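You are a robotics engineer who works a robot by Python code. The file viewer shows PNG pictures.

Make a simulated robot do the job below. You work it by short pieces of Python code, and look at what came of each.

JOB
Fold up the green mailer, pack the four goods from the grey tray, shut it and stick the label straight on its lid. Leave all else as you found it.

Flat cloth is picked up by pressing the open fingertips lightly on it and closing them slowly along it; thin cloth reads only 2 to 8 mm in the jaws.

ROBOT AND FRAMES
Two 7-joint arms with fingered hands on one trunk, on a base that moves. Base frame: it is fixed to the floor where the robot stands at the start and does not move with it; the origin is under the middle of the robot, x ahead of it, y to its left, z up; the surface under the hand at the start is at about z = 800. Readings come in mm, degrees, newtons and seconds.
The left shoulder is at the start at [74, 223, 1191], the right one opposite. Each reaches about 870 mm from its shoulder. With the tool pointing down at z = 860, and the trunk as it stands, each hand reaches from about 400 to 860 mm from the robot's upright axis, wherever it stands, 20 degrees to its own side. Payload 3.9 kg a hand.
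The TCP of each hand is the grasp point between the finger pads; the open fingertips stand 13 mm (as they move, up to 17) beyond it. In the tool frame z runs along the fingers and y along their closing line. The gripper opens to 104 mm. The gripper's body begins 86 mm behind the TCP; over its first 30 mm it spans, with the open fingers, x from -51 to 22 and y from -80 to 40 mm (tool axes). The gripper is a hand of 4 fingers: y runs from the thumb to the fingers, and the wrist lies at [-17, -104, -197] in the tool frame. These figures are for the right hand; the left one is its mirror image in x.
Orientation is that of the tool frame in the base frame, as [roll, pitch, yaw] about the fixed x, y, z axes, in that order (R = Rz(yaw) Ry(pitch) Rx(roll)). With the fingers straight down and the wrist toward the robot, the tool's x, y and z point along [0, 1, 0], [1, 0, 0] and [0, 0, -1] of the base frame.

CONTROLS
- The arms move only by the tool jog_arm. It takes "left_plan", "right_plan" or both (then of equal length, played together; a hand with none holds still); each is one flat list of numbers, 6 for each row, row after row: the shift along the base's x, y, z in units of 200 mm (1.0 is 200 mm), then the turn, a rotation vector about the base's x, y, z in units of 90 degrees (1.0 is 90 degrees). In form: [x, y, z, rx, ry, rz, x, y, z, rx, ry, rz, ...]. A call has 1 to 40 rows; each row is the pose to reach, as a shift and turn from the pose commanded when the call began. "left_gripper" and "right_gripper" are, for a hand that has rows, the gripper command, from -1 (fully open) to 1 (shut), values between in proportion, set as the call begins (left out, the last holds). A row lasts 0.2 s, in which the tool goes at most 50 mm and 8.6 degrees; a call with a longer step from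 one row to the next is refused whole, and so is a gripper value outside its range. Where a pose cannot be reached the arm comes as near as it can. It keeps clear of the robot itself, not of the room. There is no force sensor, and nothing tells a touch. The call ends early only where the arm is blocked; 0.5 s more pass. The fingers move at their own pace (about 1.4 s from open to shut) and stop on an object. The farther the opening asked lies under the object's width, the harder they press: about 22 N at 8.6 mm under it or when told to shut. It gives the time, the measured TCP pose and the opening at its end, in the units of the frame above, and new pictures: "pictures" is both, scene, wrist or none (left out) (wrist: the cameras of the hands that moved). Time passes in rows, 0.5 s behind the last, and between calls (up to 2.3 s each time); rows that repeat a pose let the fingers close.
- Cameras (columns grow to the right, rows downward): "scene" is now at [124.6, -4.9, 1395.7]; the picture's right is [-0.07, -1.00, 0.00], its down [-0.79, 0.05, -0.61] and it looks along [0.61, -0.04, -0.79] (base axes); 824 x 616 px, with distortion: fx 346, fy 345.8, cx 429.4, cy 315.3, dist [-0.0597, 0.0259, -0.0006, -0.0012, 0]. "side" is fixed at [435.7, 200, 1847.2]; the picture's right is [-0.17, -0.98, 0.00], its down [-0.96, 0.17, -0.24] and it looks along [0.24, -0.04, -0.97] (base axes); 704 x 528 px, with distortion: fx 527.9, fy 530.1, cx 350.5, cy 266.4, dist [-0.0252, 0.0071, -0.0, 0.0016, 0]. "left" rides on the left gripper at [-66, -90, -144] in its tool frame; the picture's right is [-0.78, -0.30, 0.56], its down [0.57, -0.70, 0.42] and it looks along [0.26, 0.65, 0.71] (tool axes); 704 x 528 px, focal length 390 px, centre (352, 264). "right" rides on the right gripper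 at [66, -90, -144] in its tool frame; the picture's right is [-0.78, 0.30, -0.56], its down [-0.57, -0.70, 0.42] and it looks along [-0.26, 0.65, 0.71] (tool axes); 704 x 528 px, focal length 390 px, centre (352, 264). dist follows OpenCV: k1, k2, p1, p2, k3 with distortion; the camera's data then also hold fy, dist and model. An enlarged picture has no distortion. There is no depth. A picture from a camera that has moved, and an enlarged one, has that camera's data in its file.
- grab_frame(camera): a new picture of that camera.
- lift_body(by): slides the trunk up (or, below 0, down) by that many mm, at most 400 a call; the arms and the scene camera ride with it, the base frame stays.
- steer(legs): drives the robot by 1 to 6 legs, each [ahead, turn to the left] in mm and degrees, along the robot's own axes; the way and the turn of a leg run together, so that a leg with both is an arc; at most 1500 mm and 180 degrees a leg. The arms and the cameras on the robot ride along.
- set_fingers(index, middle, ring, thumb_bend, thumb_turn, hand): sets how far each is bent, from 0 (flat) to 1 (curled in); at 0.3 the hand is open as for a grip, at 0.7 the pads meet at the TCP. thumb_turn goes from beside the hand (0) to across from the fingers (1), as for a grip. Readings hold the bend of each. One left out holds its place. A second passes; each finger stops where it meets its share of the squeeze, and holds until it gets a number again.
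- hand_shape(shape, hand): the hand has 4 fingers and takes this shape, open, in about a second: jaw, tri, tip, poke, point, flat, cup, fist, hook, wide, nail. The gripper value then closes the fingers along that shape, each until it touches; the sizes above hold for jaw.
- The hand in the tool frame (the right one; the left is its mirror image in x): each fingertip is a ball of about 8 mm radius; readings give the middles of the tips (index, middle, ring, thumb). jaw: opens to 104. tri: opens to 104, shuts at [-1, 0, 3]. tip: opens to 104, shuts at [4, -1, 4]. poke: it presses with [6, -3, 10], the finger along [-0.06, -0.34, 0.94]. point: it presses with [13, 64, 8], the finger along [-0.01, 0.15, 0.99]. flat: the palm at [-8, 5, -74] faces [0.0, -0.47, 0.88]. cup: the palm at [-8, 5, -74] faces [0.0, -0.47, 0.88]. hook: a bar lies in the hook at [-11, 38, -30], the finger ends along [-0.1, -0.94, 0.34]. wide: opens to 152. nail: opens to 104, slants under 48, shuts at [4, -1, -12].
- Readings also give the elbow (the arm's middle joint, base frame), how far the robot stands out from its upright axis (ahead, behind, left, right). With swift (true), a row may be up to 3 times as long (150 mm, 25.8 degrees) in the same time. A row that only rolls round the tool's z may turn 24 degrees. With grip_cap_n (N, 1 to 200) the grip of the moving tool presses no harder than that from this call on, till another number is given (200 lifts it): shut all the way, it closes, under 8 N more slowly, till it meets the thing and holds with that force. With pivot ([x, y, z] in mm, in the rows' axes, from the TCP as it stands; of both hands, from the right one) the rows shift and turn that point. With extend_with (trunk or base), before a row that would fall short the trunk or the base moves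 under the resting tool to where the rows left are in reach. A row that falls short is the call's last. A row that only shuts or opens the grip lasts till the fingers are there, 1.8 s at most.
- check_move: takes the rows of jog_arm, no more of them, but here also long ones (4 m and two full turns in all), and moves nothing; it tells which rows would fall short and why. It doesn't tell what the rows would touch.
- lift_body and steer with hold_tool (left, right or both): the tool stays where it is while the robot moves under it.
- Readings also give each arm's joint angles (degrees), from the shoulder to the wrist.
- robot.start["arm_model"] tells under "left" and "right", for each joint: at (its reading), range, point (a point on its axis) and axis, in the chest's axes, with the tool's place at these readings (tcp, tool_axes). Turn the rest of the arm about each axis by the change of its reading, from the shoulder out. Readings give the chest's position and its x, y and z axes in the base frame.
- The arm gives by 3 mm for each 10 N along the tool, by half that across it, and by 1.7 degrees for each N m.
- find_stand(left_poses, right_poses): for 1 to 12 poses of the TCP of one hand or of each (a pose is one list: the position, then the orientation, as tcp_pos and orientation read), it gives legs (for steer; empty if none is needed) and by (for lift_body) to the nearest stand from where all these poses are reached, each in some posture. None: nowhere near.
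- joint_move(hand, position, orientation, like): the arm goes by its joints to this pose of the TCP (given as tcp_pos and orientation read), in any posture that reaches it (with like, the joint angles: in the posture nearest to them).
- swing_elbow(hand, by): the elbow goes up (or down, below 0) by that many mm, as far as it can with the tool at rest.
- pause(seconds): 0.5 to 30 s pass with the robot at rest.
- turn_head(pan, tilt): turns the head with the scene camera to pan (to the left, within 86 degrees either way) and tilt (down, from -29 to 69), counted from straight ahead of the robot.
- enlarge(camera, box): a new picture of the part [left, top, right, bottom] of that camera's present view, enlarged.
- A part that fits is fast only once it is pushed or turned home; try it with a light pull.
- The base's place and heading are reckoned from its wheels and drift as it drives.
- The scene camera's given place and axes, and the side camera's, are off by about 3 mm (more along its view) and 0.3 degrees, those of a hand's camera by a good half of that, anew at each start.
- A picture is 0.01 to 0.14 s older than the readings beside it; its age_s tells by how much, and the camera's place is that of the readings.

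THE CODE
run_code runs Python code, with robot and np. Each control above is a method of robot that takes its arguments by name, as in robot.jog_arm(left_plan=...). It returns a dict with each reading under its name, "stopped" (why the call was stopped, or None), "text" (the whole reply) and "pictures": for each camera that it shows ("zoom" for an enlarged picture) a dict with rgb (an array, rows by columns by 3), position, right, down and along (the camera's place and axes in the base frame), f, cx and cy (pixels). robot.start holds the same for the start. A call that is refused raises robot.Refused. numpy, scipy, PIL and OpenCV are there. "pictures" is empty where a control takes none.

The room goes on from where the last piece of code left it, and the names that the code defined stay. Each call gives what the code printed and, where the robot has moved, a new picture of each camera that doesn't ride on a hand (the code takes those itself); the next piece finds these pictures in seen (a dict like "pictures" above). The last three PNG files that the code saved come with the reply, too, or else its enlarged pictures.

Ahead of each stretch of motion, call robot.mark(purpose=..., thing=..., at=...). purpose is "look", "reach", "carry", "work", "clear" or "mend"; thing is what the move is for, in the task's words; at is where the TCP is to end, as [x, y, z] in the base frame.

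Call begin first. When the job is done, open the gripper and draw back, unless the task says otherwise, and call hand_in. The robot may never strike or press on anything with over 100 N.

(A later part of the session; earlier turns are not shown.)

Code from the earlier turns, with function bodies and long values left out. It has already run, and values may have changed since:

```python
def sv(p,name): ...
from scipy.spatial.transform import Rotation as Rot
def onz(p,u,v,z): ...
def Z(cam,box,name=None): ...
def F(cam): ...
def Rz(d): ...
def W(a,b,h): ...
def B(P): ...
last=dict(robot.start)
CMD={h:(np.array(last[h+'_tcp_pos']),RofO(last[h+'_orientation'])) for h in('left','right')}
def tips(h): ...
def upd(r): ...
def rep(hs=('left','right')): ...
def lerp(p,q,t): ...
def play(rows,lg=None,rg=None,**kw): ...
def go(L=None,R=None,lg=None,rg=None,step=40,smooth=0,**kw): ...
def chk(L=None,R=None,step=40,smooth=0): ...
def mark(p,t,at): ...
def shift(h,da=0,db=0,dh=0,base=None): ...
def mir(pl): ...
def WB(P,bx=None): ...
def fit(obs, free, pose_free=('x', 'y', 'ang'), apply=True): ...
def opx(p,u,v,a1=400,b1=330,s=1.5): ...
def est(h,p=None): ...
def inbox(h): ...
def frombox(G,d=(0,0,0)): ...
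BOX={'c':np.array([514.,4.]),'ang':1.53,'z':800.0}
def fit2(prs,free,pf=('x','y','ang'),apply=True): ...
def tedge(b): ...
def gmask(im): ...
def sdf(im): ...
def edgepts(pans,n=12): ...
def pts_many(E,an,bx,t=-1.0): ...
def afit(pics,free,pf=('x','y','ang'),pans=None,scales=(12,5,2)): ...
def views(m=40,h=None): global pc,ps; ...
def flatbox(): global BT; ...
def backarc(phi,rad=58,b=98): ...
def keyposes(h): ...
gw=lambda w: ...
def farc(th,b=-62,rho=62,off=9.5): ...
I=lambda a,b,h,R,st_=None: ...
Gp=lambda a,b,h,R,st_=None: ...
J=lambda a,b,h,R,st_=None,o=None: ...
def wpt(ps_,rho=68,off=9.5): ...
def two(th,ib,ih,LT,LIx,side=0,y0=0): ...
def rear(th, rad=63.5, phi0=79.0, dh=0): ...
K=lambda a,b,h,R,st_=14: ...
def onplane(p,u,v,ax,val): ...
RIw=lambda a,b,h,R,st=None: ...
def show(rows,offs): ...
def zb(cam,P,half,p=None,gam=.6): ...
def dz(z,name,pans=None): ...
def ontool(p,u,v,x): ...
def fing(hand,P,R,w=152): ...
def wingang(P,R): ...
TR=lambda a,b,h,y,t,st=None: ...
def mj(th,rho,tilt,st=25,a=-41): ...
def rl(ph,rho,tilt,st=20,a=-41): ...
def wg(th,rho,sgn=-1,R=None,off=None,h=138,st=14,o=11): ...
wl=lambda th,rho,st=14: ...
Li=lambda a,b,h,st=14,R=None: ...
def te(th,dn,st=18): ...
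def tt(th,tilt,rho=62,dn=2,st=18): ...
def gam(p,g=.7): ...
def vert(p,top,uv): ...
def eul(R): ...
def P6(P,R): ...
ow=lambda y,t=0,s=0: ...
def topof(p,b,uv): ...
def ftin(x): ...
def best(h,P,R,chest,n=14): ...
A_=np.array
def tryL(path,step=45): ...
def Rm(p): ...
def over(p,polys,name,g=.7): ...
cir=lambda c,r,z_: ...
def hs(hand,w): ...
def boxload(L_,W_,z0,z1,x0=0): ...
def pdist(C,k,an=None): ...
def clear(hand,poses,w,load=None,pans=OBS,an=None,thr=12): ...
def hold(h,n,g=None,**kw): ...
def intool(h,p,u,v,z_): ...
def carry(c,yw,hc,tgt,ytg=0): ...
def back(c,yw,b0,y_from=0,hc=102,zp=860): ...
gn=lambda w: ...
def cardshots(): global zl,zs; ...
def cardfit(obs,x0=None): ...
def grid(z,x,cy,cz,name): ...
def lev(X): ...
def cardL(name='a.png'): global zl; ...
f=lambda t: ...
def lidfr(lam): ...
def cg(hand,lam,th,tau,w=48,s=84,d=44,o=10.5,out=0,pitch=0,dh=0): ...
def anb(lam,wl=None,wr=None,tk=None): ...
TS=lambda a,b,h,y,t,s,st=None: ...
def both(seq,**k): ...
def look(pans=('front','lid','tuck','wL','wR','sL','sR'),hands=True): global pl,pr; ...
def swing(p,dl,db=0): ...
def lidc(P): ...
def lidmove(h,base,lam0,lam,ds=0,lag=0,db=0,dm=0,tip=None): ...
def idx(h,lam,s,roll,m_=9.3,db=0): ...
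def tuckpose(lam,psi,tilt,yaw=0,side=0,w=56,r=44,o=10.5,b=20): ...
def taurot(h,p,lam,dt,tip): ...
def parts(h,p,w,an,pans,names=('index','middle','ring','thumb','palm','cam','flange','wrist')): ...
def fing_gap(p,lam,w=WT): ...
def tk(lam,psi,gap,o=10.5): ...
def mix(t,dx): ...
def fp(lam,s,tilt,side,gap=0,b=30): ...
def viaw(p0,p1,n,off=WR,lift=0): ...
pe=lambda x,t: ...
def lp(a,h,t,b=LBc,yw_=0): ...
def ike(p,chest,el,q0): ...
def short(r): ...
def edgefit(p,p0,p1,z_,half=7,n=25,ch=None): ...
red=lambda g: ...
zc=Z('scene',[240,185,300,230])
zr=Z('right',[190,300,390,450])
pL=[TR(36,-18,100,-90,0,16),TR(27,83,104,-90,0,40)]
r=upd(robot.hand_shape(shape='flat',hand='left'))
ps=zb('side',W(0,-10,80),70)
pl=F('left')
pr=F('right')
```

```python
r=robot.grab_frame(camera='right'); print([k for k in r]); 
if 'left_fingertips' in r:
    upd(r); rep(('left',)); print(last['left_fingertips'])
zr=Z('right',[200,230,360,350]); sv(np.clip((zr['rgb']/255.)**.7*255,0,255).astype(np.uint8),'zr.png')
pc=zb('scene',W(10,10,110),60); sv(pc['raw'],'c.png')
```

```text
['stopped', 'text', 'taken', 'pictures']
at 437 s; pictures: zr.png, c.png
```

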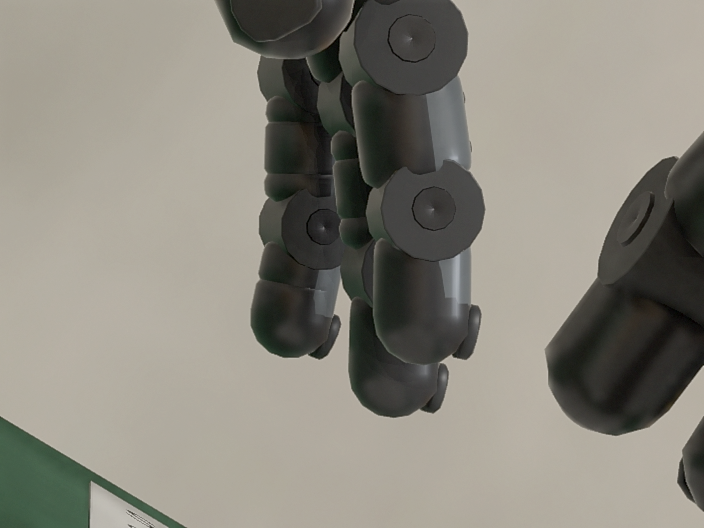

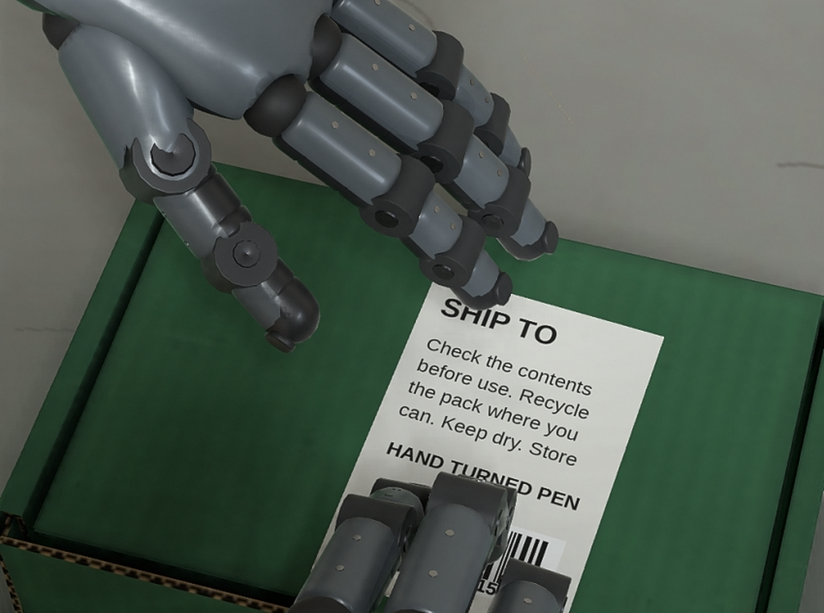

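```python
T=TR(23,68,73.5,-90,0,18)
mark('mend','label',T[0])
r=go(L=[T],grip_cap_n=6); short(r); rep(('left',)); print(last['left_fingertips'])
t_=B(tips('left'))
if 85.5<t_[1,2]<97:
    r=upd(robot.set_fingers(index=.24,middle=.2,hand='left')); rep(('left',)); print(last['left_fingertips']); print(r['text'][:400])
ps=zb('side',W(0,-10,80),70); sv(ps['raw'],'s.png')
zr=Z('right',[200,280,360,400]); sv(np.clip((zr['rgb']/255.)**.7*255,0,255).astype(np.uint8),'zr.png')
pc=zb('scene',W(10,10,90),60); sv(pc['raw'],'c.png')
```

```text
t 438.0 stopped None
left tcp [573.8  18.5 875.6] box [22.  66.5 75.6] meas-cmd(box) [-1.  -1.5  2.1] rot [ 0.  -0.   0.7] w 96.1 [0.01, 0.0, 0.0, 0.32, 0.0]
   tips box [[7.3, -28.5, 99.1], [33.8, -38.7, 94.6], [62.2, -29.3, 99.7], [-20.4, 10.6, 122.6]] q [65.0, 31.5, -85.5, 50.0, -50.7, 61.3, 83.0]
[[-15.8, 94.8, -23.5], [10.6, 105.3, -19.0], [39.1, 96.2, -24.1], [-43.0, 55.3, -47.0]]
t 439.3 stopped None
left tcp [573.9  18.9 875.9] box [21.9 66.9 75.9] meas-cmd(box) [-1.1 -1.1  2.4] rot [ 0.  -0.   0.7] w 36.6 [0.03, 0.05, 0.0, 0.33, 0.0]
   tips box [[7.1, -25.1, 96.7], [34.3, -30.4, 86.3], [62.2, -28.9, 100.0], [-18.6, 10.2, 122.9]] q [65.0, 31.6, -85.5, 50.1, -50.7, 61.3, 83.0]
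[[-15.9, 91.8, -20.8], [11.2, 97.4, -10.4], [39.1, 96.2, -24.1], [-41.2, 56.2, -47.0]]
clock: 439.3
left_tcp_pos: [573.9, 18.9, 875.9]
left_orientation: [-180.0, 0.0, -18.6]
left_grip_width: 36.6
left_shape: fingers
left_bend: [0.03, 0.05, 0.0, 0.33, 0.0]
left_fingertips: [[-15.9, 91.8, -20.8], [11.2, 97.4, -10.4], [39.1, 96.2, -24.1], [-41.2, 56.2, -47.0]]
left_joint angles: [65.0, 31.6, -85.5, 50.1, -50.7, 61.3, 83.0]
left_elbow: [353.4, 296.7, 1187.6]
right_tcp_pos: [450.7, -28.3
at 439 s; pictures: scene, side, s.png, zr.png, c.png
```

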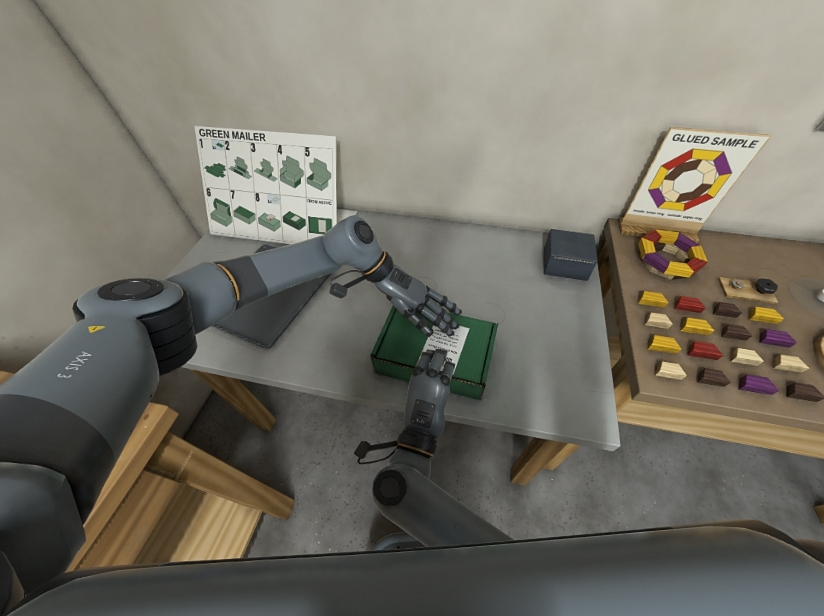

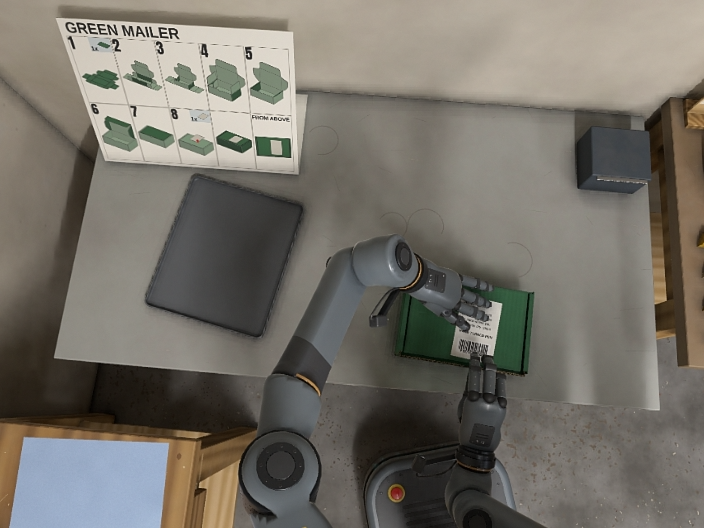

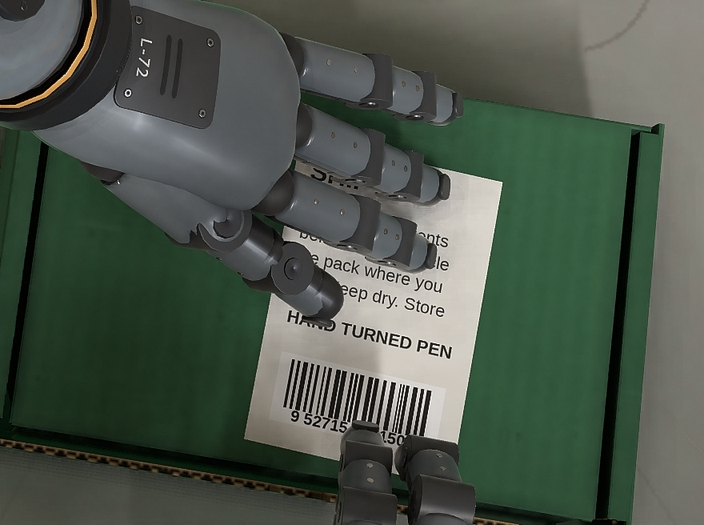

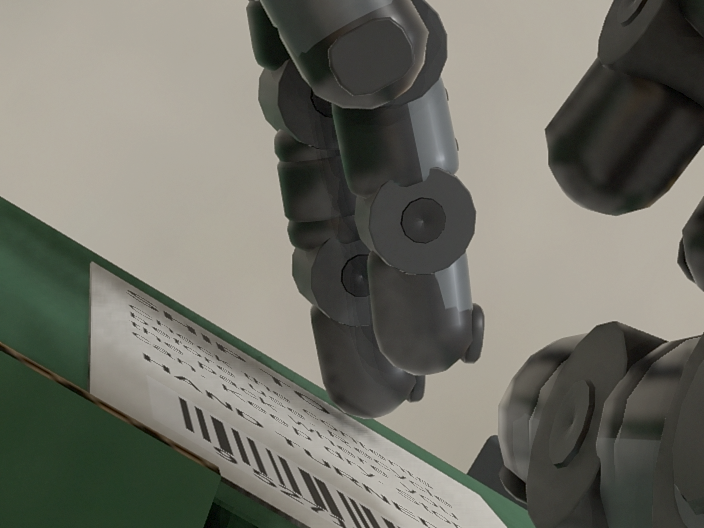

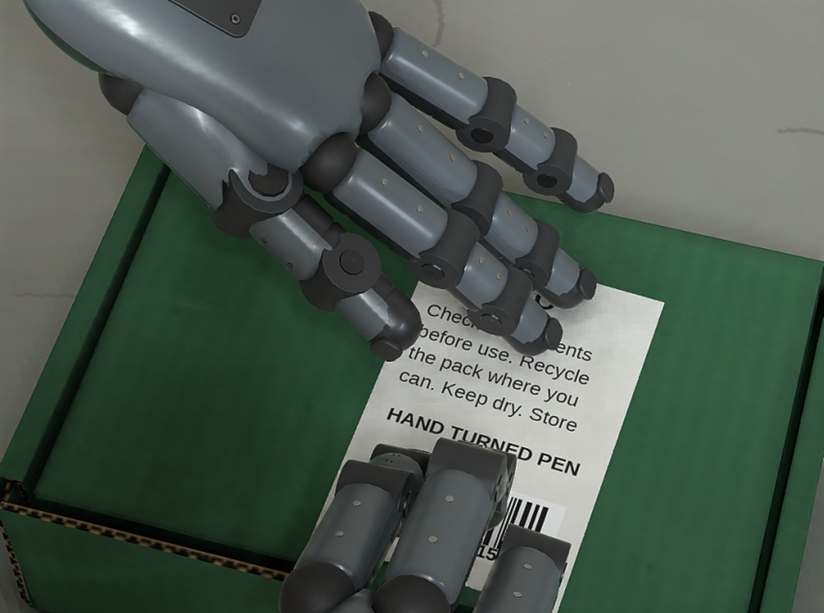

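```python
zr=Z('right',[200,280,360,400]); sv(np.clip((zr['rgb']/255.)**.7*255,0,255).astype(np.uint8),'zr.png')
r=upd(robot.pause(seconds=0.5)); rep(('left',)); print(last['left_fingertips'])
```

```text
t 439.8 stopped None
left tcp [573.9  18.9 875.9] box [21.9 66.9 75.9] meas-cmd(box) [-1.1 -1.1  2.4] rot [ 0.  -0.   0.7] w 36.3 [0.05, 0.05, 0.0, 0.33, 0.0]
   tips box [[6.7, -24.1, 94.7], [34.3, -30.4, 86.3], [62.2, -28.9, 100.0], [-18.6, 10.2, 122.9]] q [65.0, 31.6, -85.5, 50.1, -50.7, 61.3, 83.0]
[[-16.3, 90.8, -18.8], [11.2, 97.4, -10.4], [39.1, 96.2, -24.1], [-41.2, 56.2, -47.0]]
at 440 s; pictures: scene, side, zr.png
```

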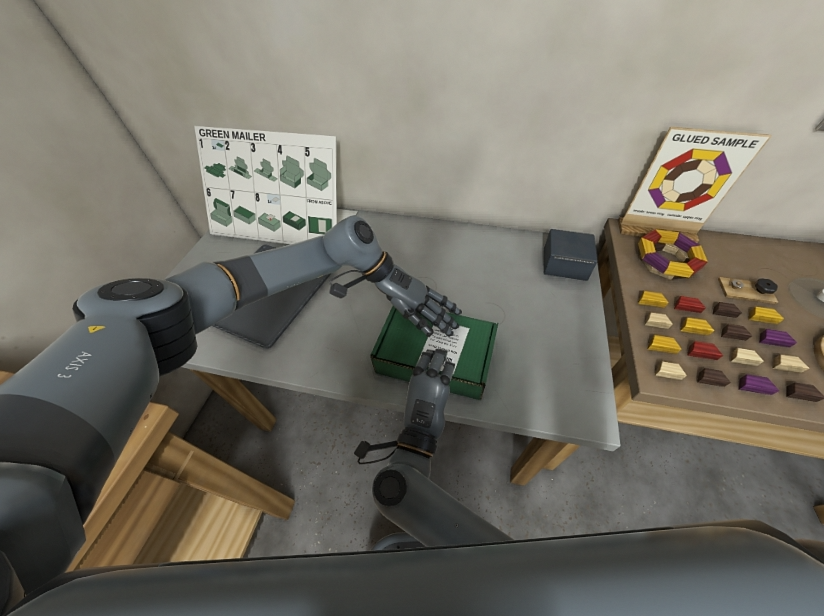

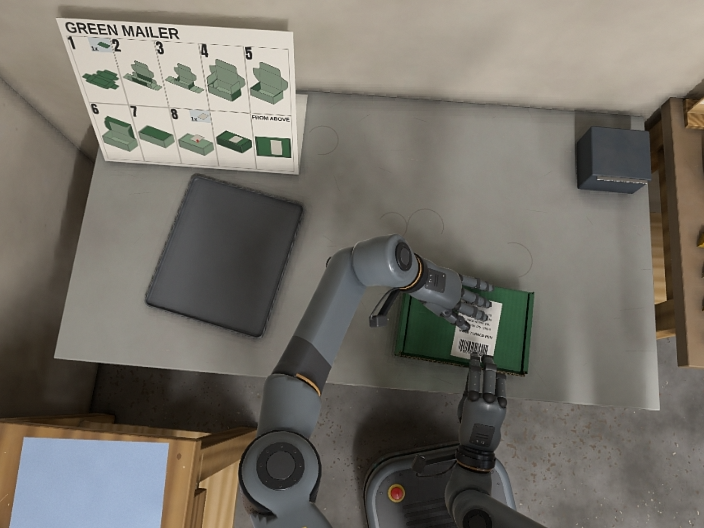

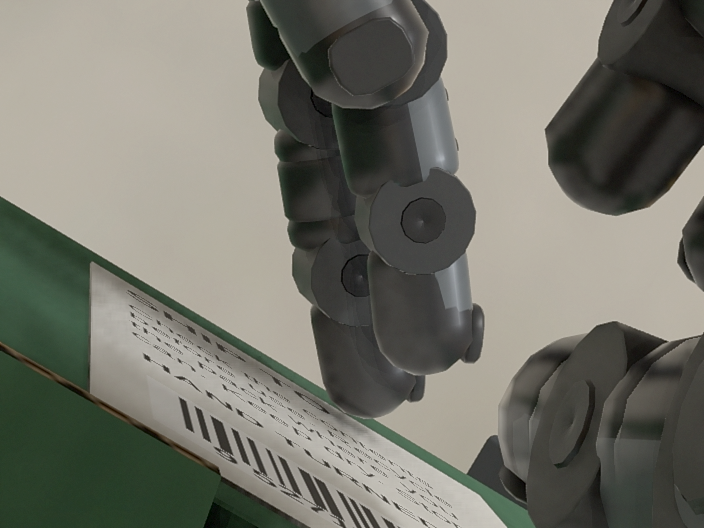

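```python
r=upd(robot.pause(seconds=2.2)); rep(('left',)); print(last['left_fingertips'])
zr=Z('right',[200,280,360,400]); sv(np.clip((zr['rgb']/255.)**.7*255,0,255).astype(np.uint8),'zr.png')
ps=zb('side',W(0,-10,80),70); sv(ps['raw'],'s.png')
```

```text
t 442.0 stopped None
left tcp [573.9  18.8 875.9] box [22.  66.8 75.9] meas-cmd(box) [-1.  -1.2  2.4] rot [ 0.  -0.   0.7] w 36.4 [0.1, 0.05, 0.0, 0.34, 0.0]
   tips box [[8.4, -18.5, 89.1], [34.3, -30.5, 86.3], [62.2, -29.0, 100.0], [-18.6, 10.1, 122.9]] q [65.0, 31.6, -85.5, 50.1, -50.7, 61.3, 83.0]
[[-14.6, 85.1, -13.2], [11.2, 97.4, -10.4], [39.1, 96.2, -24.1], [-41.2, 56.2, -47.0]]
at 442 s; pictures: scene, side, zr.png, s.png
```

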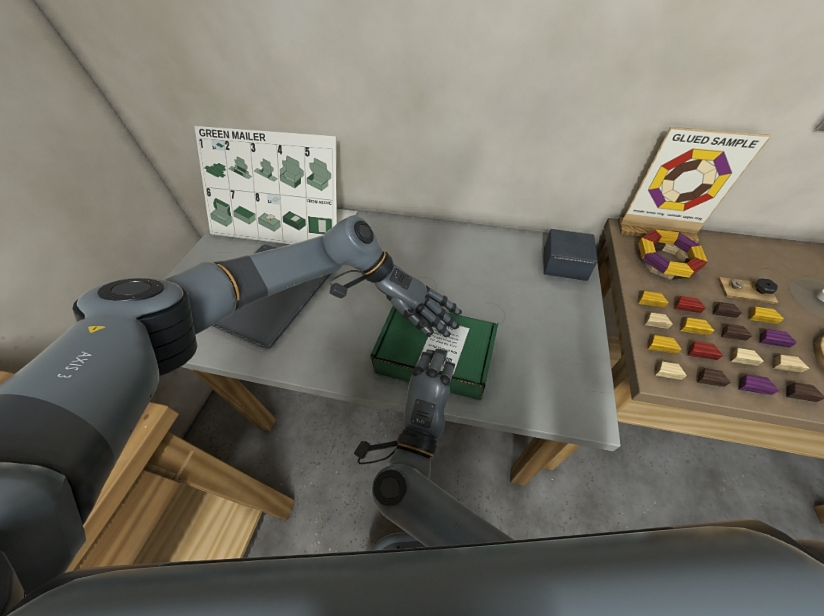

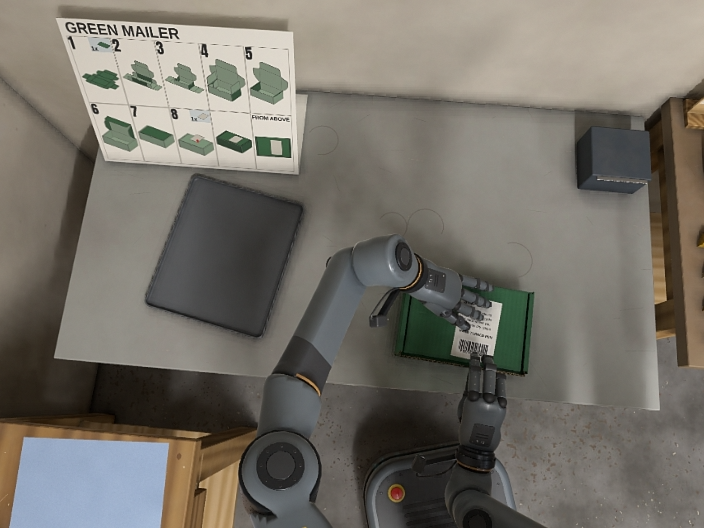

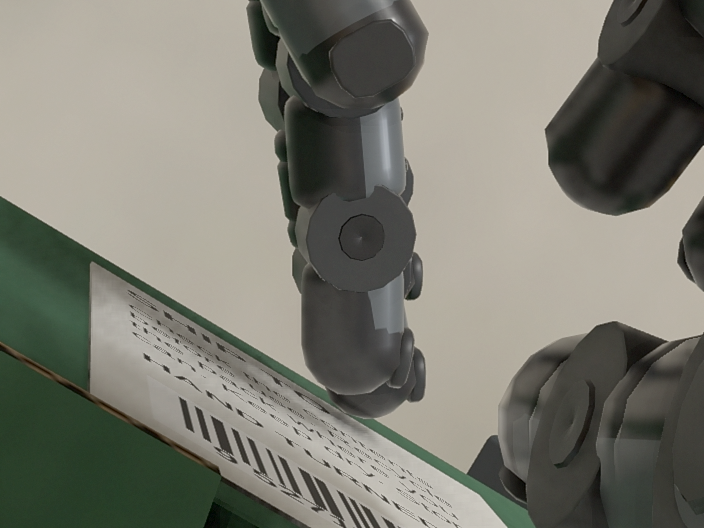

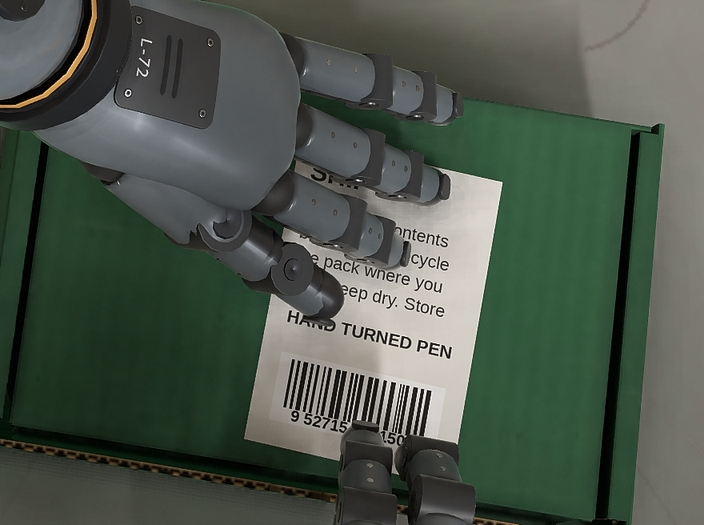

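```python
def about(p,piv,Rq,d=(0,0,0)): return (piv+Rq@(p[0]-piv)+Rz(BOX['ang'])@A_(d,float),Rq@p[1])
bax=Rz(BOX['ang'])@A_([0,1.,0])
p0=CMD['left']; piv=W(35,-29.5,76)
p1=about(p0,piv,Rot.from_rotvec(np.radians(-4.5)*bax).as_matrix())
ix=A_([-14.6,85.1,-13.2]); print('index h before/after',B(p0[0]+p0[1]@ix).round(1),B(p1[0]+p1[1]@ix).round(1))
p2=about(p1,W(-10.5,-20.2,76),Rz(3.8),(9.8,0,0))
mark('mend','label',p2[0])
rows={'left':[lerp(p0,p1,.5),p1]+[lerp(p1,p2,(k+1)/5) for k in range(5)]}
r=play(rows); short(r); rep(('left',)); print(last['left_fingertips'])
zr=Z('right',[200,280,360,400]); sv(np.clip((zr['rgb']/255.)**.7*255,0,255).astype(np.uint8),'zr.png')
ps=zb('side',W(0,-10,80),70); sv(ps['raw'],'s.png')
```

```text
index h before/after [  8.4 -17.1  86.7] [  7.6 -17.1  84.6]
t 443.9 stopped None
left tcp [580.3  17.2 875.8] box [28.5 67.4 75.8] meas-cmd(box) [ 1.4 -2.7  3.2] rot [-0.5  0.2  0.7] w 37.2 [0.14, 0.05, 0.0, 0.34, 0.0]
   tips box [[20.1, -11.5, 82.6], [46.6, -28.8, 87.9], [73.2, -25.3, 103.7], [-11.6, 8.2, 120.0]] q [63.3, 34.9, -84.2, 55.9, -52.1, 54.0, 84.7]
[[-14.1, 78.0, -7.2], [11.2, 97.4, -10.4], [39.1, 96.2, -24.1], [-41.2, 56.2, -47.0]]
at 444 s; pictures: scene, side, zr.png, s.png
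```

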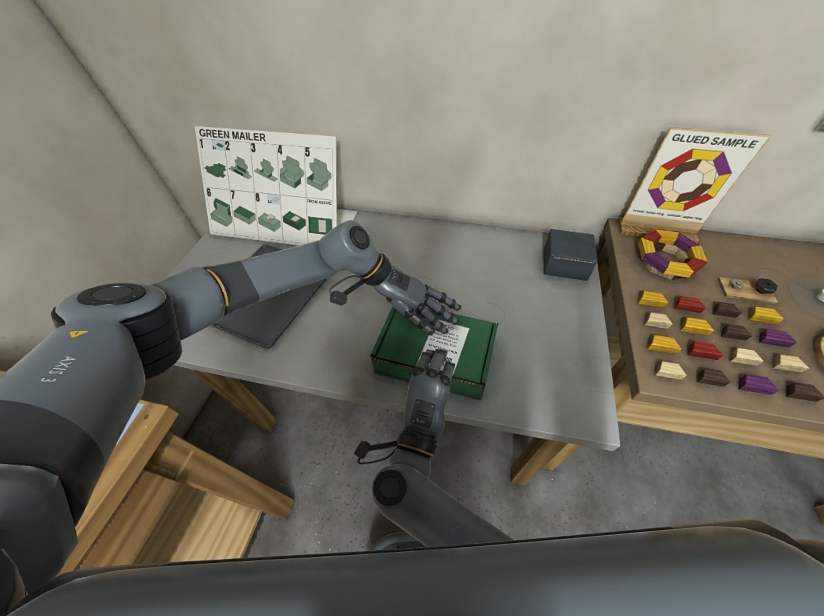

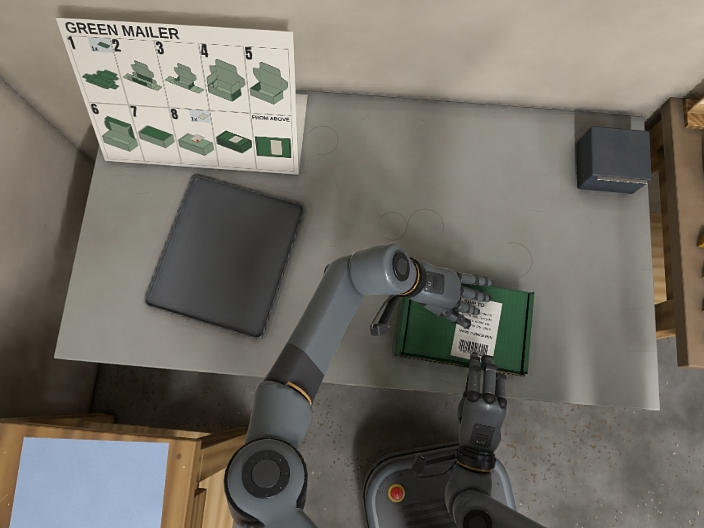

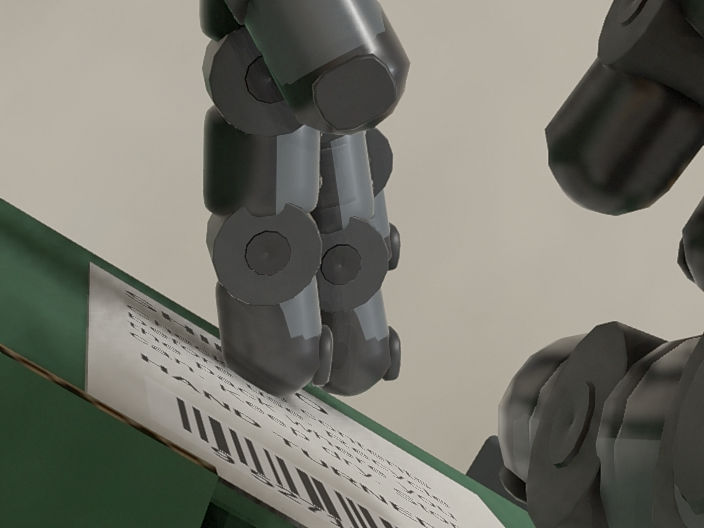

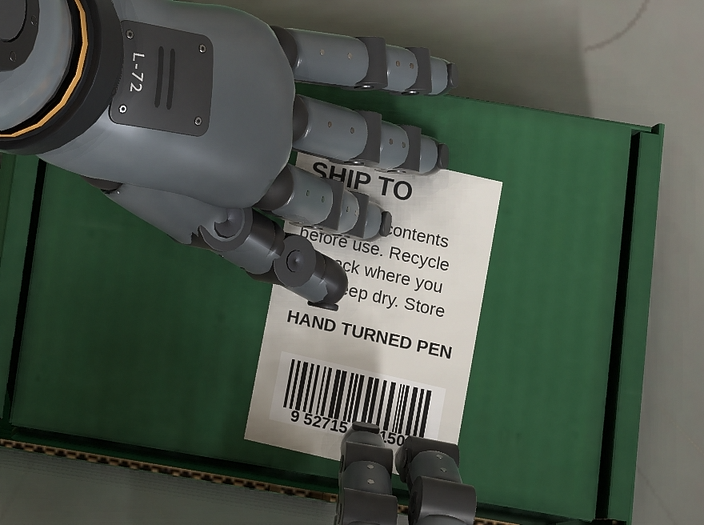

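```python
p0=CMD['left']; p1=shift('left',0,0,-1.2)
p2=about(p1,W(-10.5,-20.2,76),Rz(3.8),(9.8,0,0))
mark('mend','label',p2[0])
rows={'left':[p1]+[lerp(p1,p2,(k+1)/4) for k in range(4)]}
r=play(rows); short(r); rep(('left',)); print(last['left_fingertips'])
zr=Z('right',[200,280,360,400]); sv(np.clip((zr['rgb']/255.)**.7*255,0,255).astype(np.uint8),'zr.png')
ps=zb('side',W(0,-10,80),70); sv(ps['raw'],'s.png')
```

```text
t 445.1 stopped None
left tcp [582.8  18.3 874.3] box [30.5 69.2 74.3] meas-cmd(box) [-0.3 -3.1  2.9] rot [-0.8  0.4  0.3] w 37.1 [0.14, 0.05, 0.0, 0.34, 0.0]
   tips box [[26.3, -11.1, 82.4], [54.2, -25.6, 87.0], [80.5, -20.5, 102.8], [-6.0, 8.1, 119.0]] q [62.8, 35.5, -84.1, 56.4, -52.0, 52.0, 87.1]
[[-14.7, 79.1, -8.0], [11.2, 97.4, -10.4], [39.1, 96.2, -24.1], [-41.2, 56.2, -47.0]]
at 445 s; pictures: scene, side, zr.png, s.png
```

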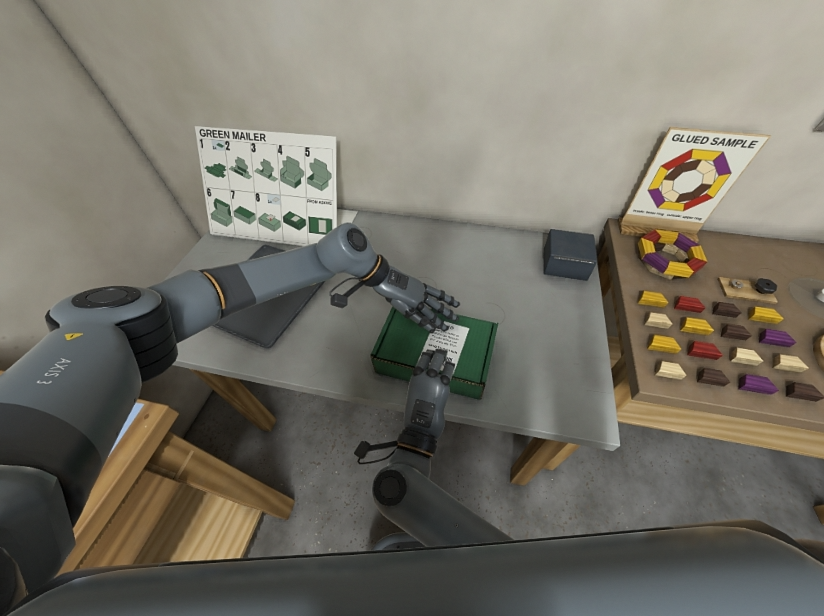

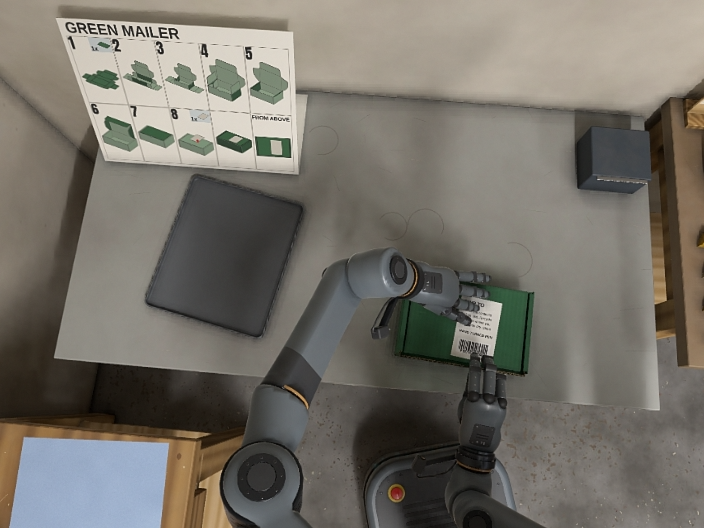

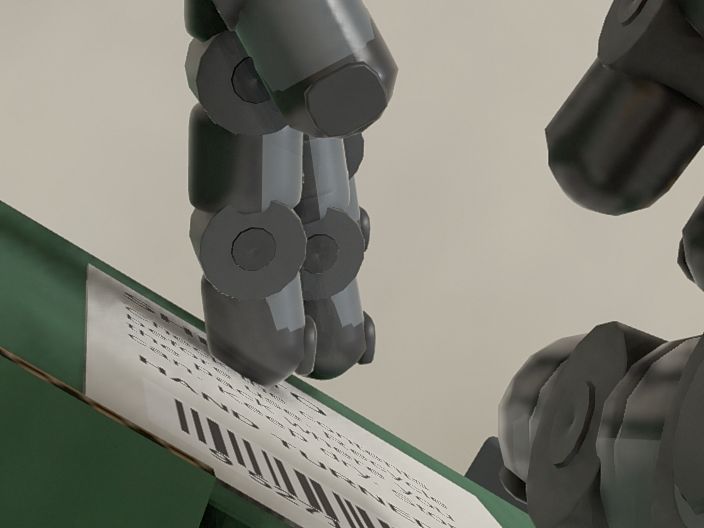

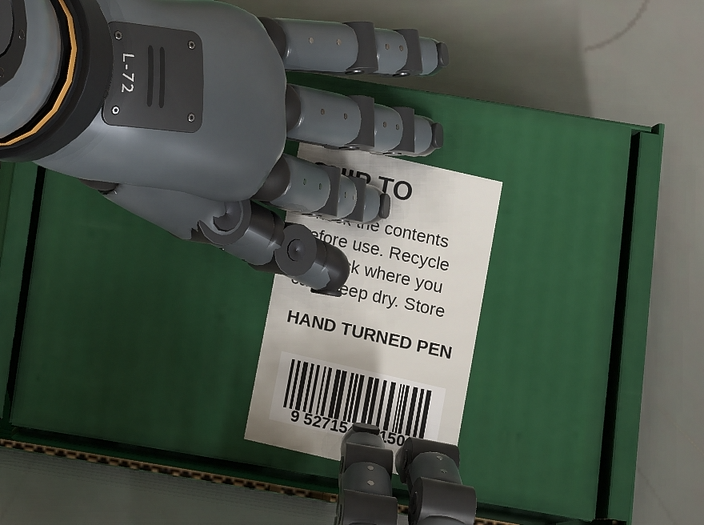

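```python
def labfit(ps):
    print(' L',edgefit(ps,(267,320),(246,432),876,half=9),' R',edgefit(ps,(491,245),(459,438),876,half=9),' N',edgefit(ps,(250,440),(335,459),876,half=9))
    print(' lidL',edgefit(ps,(38,215),(12,410),875,half=4),' lidR',edgefit(ps,(632,140),(598,500),875,half=4),' back',edgefit(ps,(470,98),(620,120),875,half=6))
labfit(ps)
p1=shift('left',0,0,-2.0)
p2=about(p1,W(-10.5,-20.2,76),Rz(3.8),(9.8,0,0))
mark('mend','label',p2[0])
rows={'left':[p1,p1]+[lerp(p1,p2,(k+1)/4) for k in range(4)]}
r=play(rows,grip_cap_n=20); short(r); rep(('left',)); print(last['left_fingertips'])
zr=Z('right',[200,280,360,400]); sv(np.clip((zr['rgb']/255.)**.7*255,0,255).astype(np.uint8),'zr.png')
ps=zb('side',W(0,-10,80),70); sv(ps['raw'],'s.png'); labfit(ps)
```

```text
L (array([-46.3,  20.1]), -4.07, 0.04)  R (array([-20.8, -58.1]), -4.16, 0.04)  N (array([-70.8,   3.6]), -3.78, 0.04)
 lidL (array([-36.7, 106.4]), -0.38, 0.05)  lidR (array([  -4.3, -107.9]), -0.66, 0.05)  back (array([ 69.9, -76. ]), 0.94, 0.27)
t 446.8 stopped None
left tcp [587.9  19.1 873.8] box [35.1 71.7 73.8] meas-cmd(box) [ 0.7 -3.2  4.4] rot [-0.9  0.6  0.2] w 37.0 [0.13, 0.05, 0.0, 0.34, 0.0]
   tips box [[36.4, -10.5, 83.7], [64.6, -20.9, 85.4], [90.9, -14.6, 102.2], [2.8, 8.5, 118.8]] q [62.6, 36.0, -84.1, 56.9, -52.1, 49.6, 90.2]
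[[-14.6, 80.9, -9.5], [11.0, 96.8, -9.2], [39.1, 96.2, -24.1], [-41.2, 56.2, -47.0]]
 L (array([-46.3,  20.1]), -4.06, 0.05)  R (array([-20.8, -58.1]), -4.16, 0.04)  N (array([-70.8,   3.6]), -3.72, 0.03)
 lidL (array([-36.7, 106.4]), -0.39, 0.06)  lidR (array([  -4.3, -107.9]), -0.66, 0.05)  back (array([ 69.9, -76. ]), 0.94, 0.25)
at 447 s; pictures: scene, side, zr.png, s.png
```

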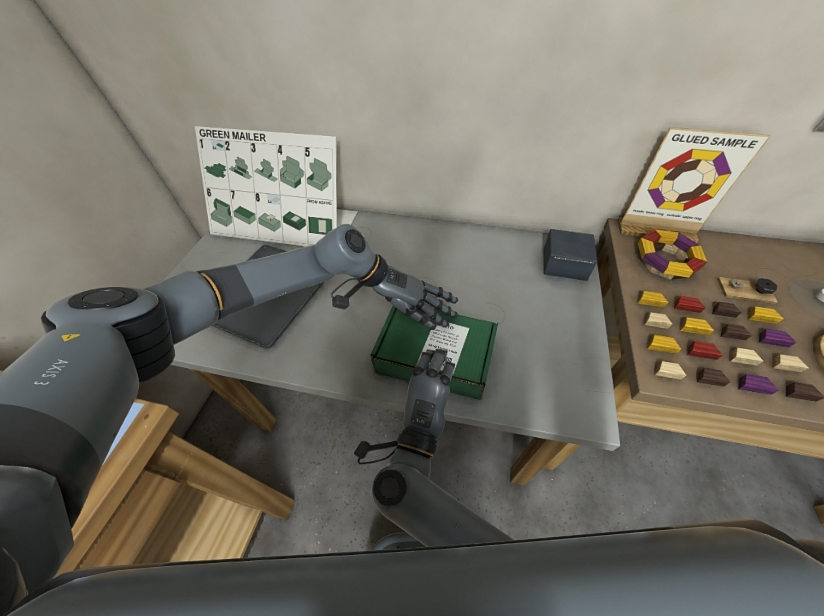

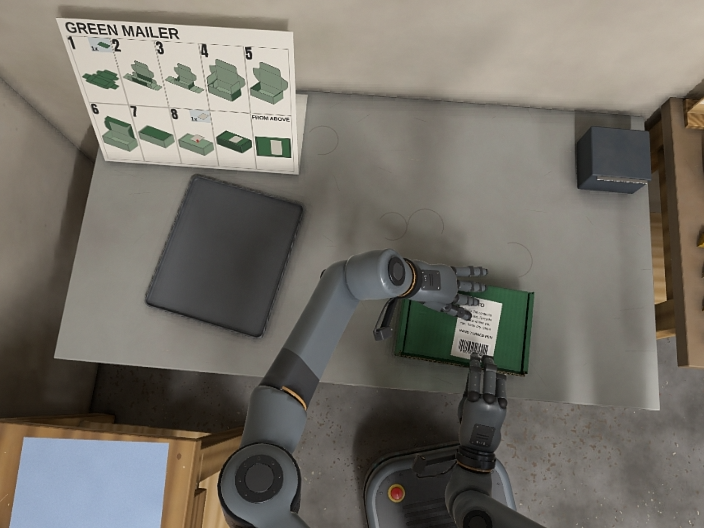

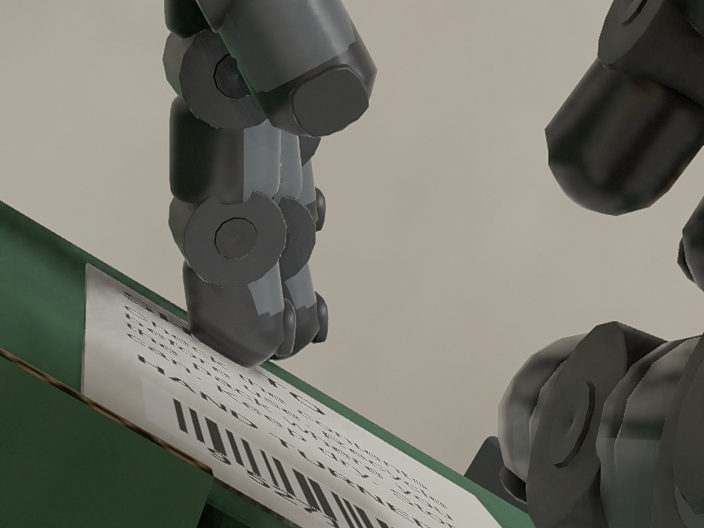

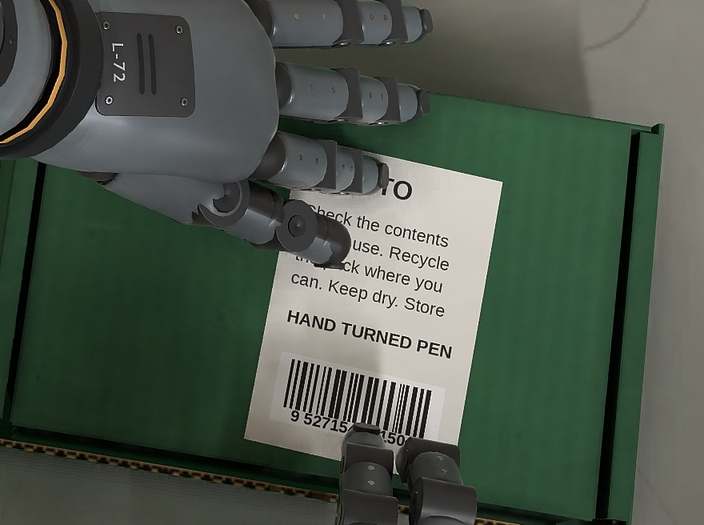

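```python
mark('work','label',W(-3,68,64))
r=upd(robot.set_fingers(index=.12,middle=.06,ring=.12,hand='left')); print(last['left_bend'],last['left_fingertips'])
pL=[shift('left',-6,0,7)+(12,),TR(-3,68,75,-90,0,25),TR(-3,68,69,-90,0,6),TR(-3,68,64,-90,0,2.6)]
pR=[shift('right',-6,-15,14)+(25,),TR(-78,-165,165,2,62,40)]
chk(L=pL,R=pR)
r=go(L=pL,R=pR,grip_cap_n=200); short(r); rep(); print(last['left_fingertips'])
ps=zb('side',W(0,-10,80),70); sv(ps['raw'],'s.png')
pc=zb('scene',W(0,-10,80),70); sv(pc['raw'],'c.png')
```

```text
[0.14, 0.0, 0.12, 0.34, 0.0] [[-14.7, 80.1, -8.2], [10.9, 104.0, -17.0], [36.4, 83.1, -12.0], [-41.2, 56.2, -47.0]]
6 rows: every row is in reach
left fingertips at the last pose, as now bent (base frame): [[511.0, -45.0, 873.0], [529.0, -76.0, 882.0], [560.0, -64.0, 877.0], [494.0, -14.0, 912.0]]
right fingertips at the last pose, as now bent (base frame): [[418.0, -164.0, 978.0], [411.0, -182.0, 978.0], [348.0, -182.0, 986.0], [401.0, -167.0, 951.0]]
t 450.4 stopped None
left tcp [549.8  25.1 870.3] box [-2.9 64.8 70.3] meas-cmd(box) [ 0.1 -3.2  6.3] rot [-1.6  0.   0.9] w 37.3 [0.14, 0.07, 0.13, 0.34, 0.0]
   tips box [[-15.8, -14.2, 79.9], [9.9, -30.6, 85.1], [35.4, -16.3, 82.0], [-43.6, 9.2, 118.4]] q [62.4, 36.2, -84.9, 58.1, -51.4, 58.1, 83.8]
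right tcp [ 404.  -167.9  968.2] box [ -76.8 -165.6  168.2] meas-cmd(box) [ 1.2 -0.6  3.2] rot [ 0.1 -0.1  0.1] w 12.8 [0.64, 0.66, 0.95, 0.65, 1.0]
   tips box [[-66.5, -157.0, 179.7], [-67.0, -176.4, 179.4], [-126.5, -197.4, 187.9], [-80.7, -165.9, 153.7]] q [-29.0, 34.8, -46.7, 135.2, 81.8, 65.1, -86.0]
[[-14.1, 79.0, -7.7], [11.4, 95.9, -12.2], [37.1, 81.9, -9.2], [-41.2, 56.2, -47.0]]
at 450 s; pictures: scene, side, s.png, c.png
```

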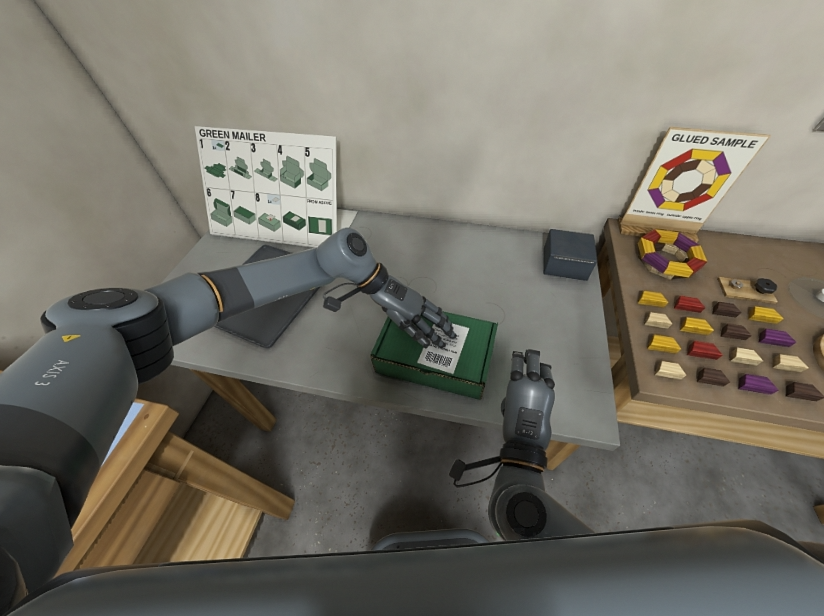

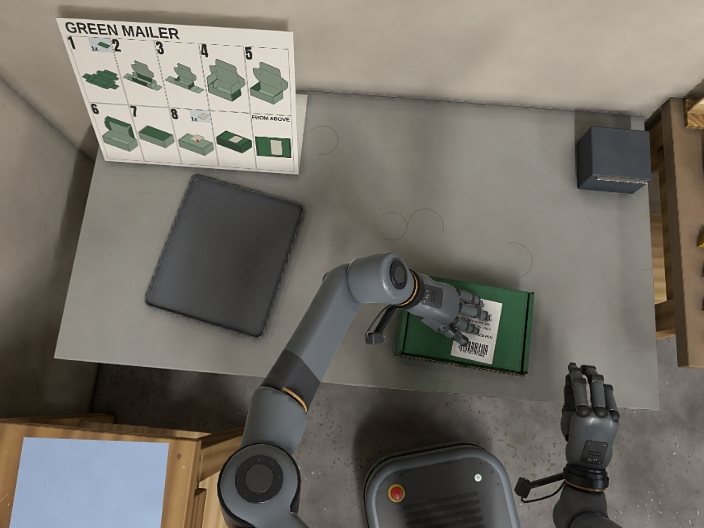

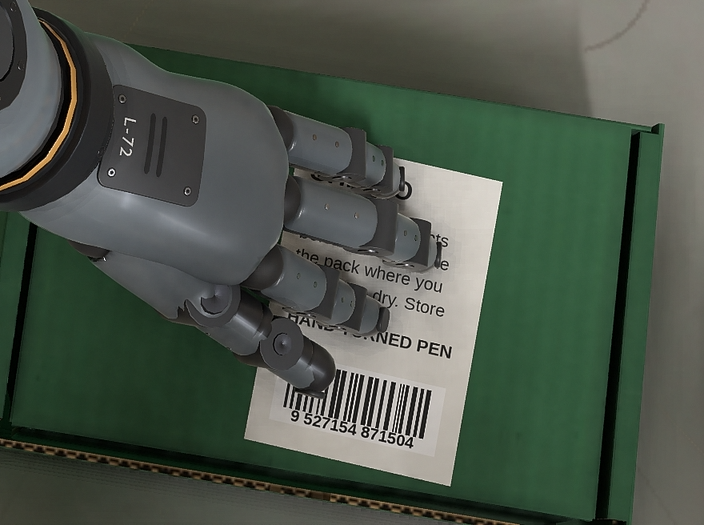

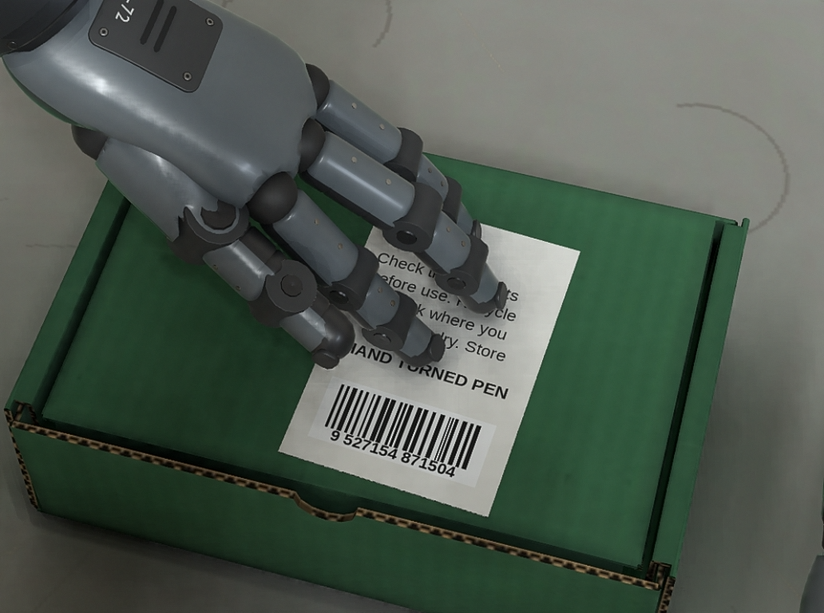

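```python
pL=[TR(-5,68,69.5,-90,0,6),TR(-37,67,69.5,-90,0,16),TR(-39,67,63.5,-90,0,3)]
chk(L=pL)
mark('work','label',pL[-1][0])
r=go(L=pL); short(r); rep(('left',)); print(last['left_fingertips'])
ps=zb('side',W(0,-10,80),70); sv(ps['raw'],'s.png')
pc=zb('scene',W(0,-10,80),70); sv(pc['raw'],'c.png')
print(robot.start['left_tcp_pos'],robot.start['right_tcp_pos'])
for e in (TR(-45,190,200,-70,10),TR(-40,200,210,-60,15)):
    chk(L=[TR(-39,70,95,-90,0,25),e],smooth=1)
```

```text
7 rows: every row is in reach
left fingertips at the last pose, as now bent (base frame): [[478.0, -33.0, 873.0], [496.0, -58.0, 877.0], [526.0, -52.0, 874.0], [460.0, -3.0, 912.0]]
t 452.3 stopped None
left tcp [515.9  34.7 868.8] box [-38.   62.6  68.8] meas-cmd(box) [ 1.  -4.4  5.3] rot [-1.   0.   0.9] w 36.9 [0.13, 0.07, 0.12, 0.34, 0.0]
   tips box [[-51.8, -19.0, 80.0], [-25.2, -32.9, 82.7], [0.3, -19.9, 81.6], [-78.6, 6.6, 116.6]] q [60.9, 42.7, -85.8, 69.5, -54.2, 53.9, 87.8]
[[-15.0, 81.6, -9.9], [11.4, 95.9, -12.2], [37.1, 83.3, -11.2], [-41.2, 56.2, -47.0]]
[451.4, 225.7, 1018.9] [517.6, -278.7, 920.2]
6 rows: every row is in reach
left fingertips at the last pose, as now bent (base frame): [[539.0, 76.0, 1025.0], [565.0, 62.0, 1030.0], [591.0, 77.0, 1026.0], [512.0, 107.0, 1057.0]]
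7 rows: every row is in reach
left fingertips at the last pose, as now bent (base frame): [[560.0, 85.0, 1042.0], [589.0, 77.0, 1048.0], [612.0, 95.0, 1043.0], [528.0, 114.0, 1071.0]]
at 452 s; pictures: scene, side, s.png, c.png
```

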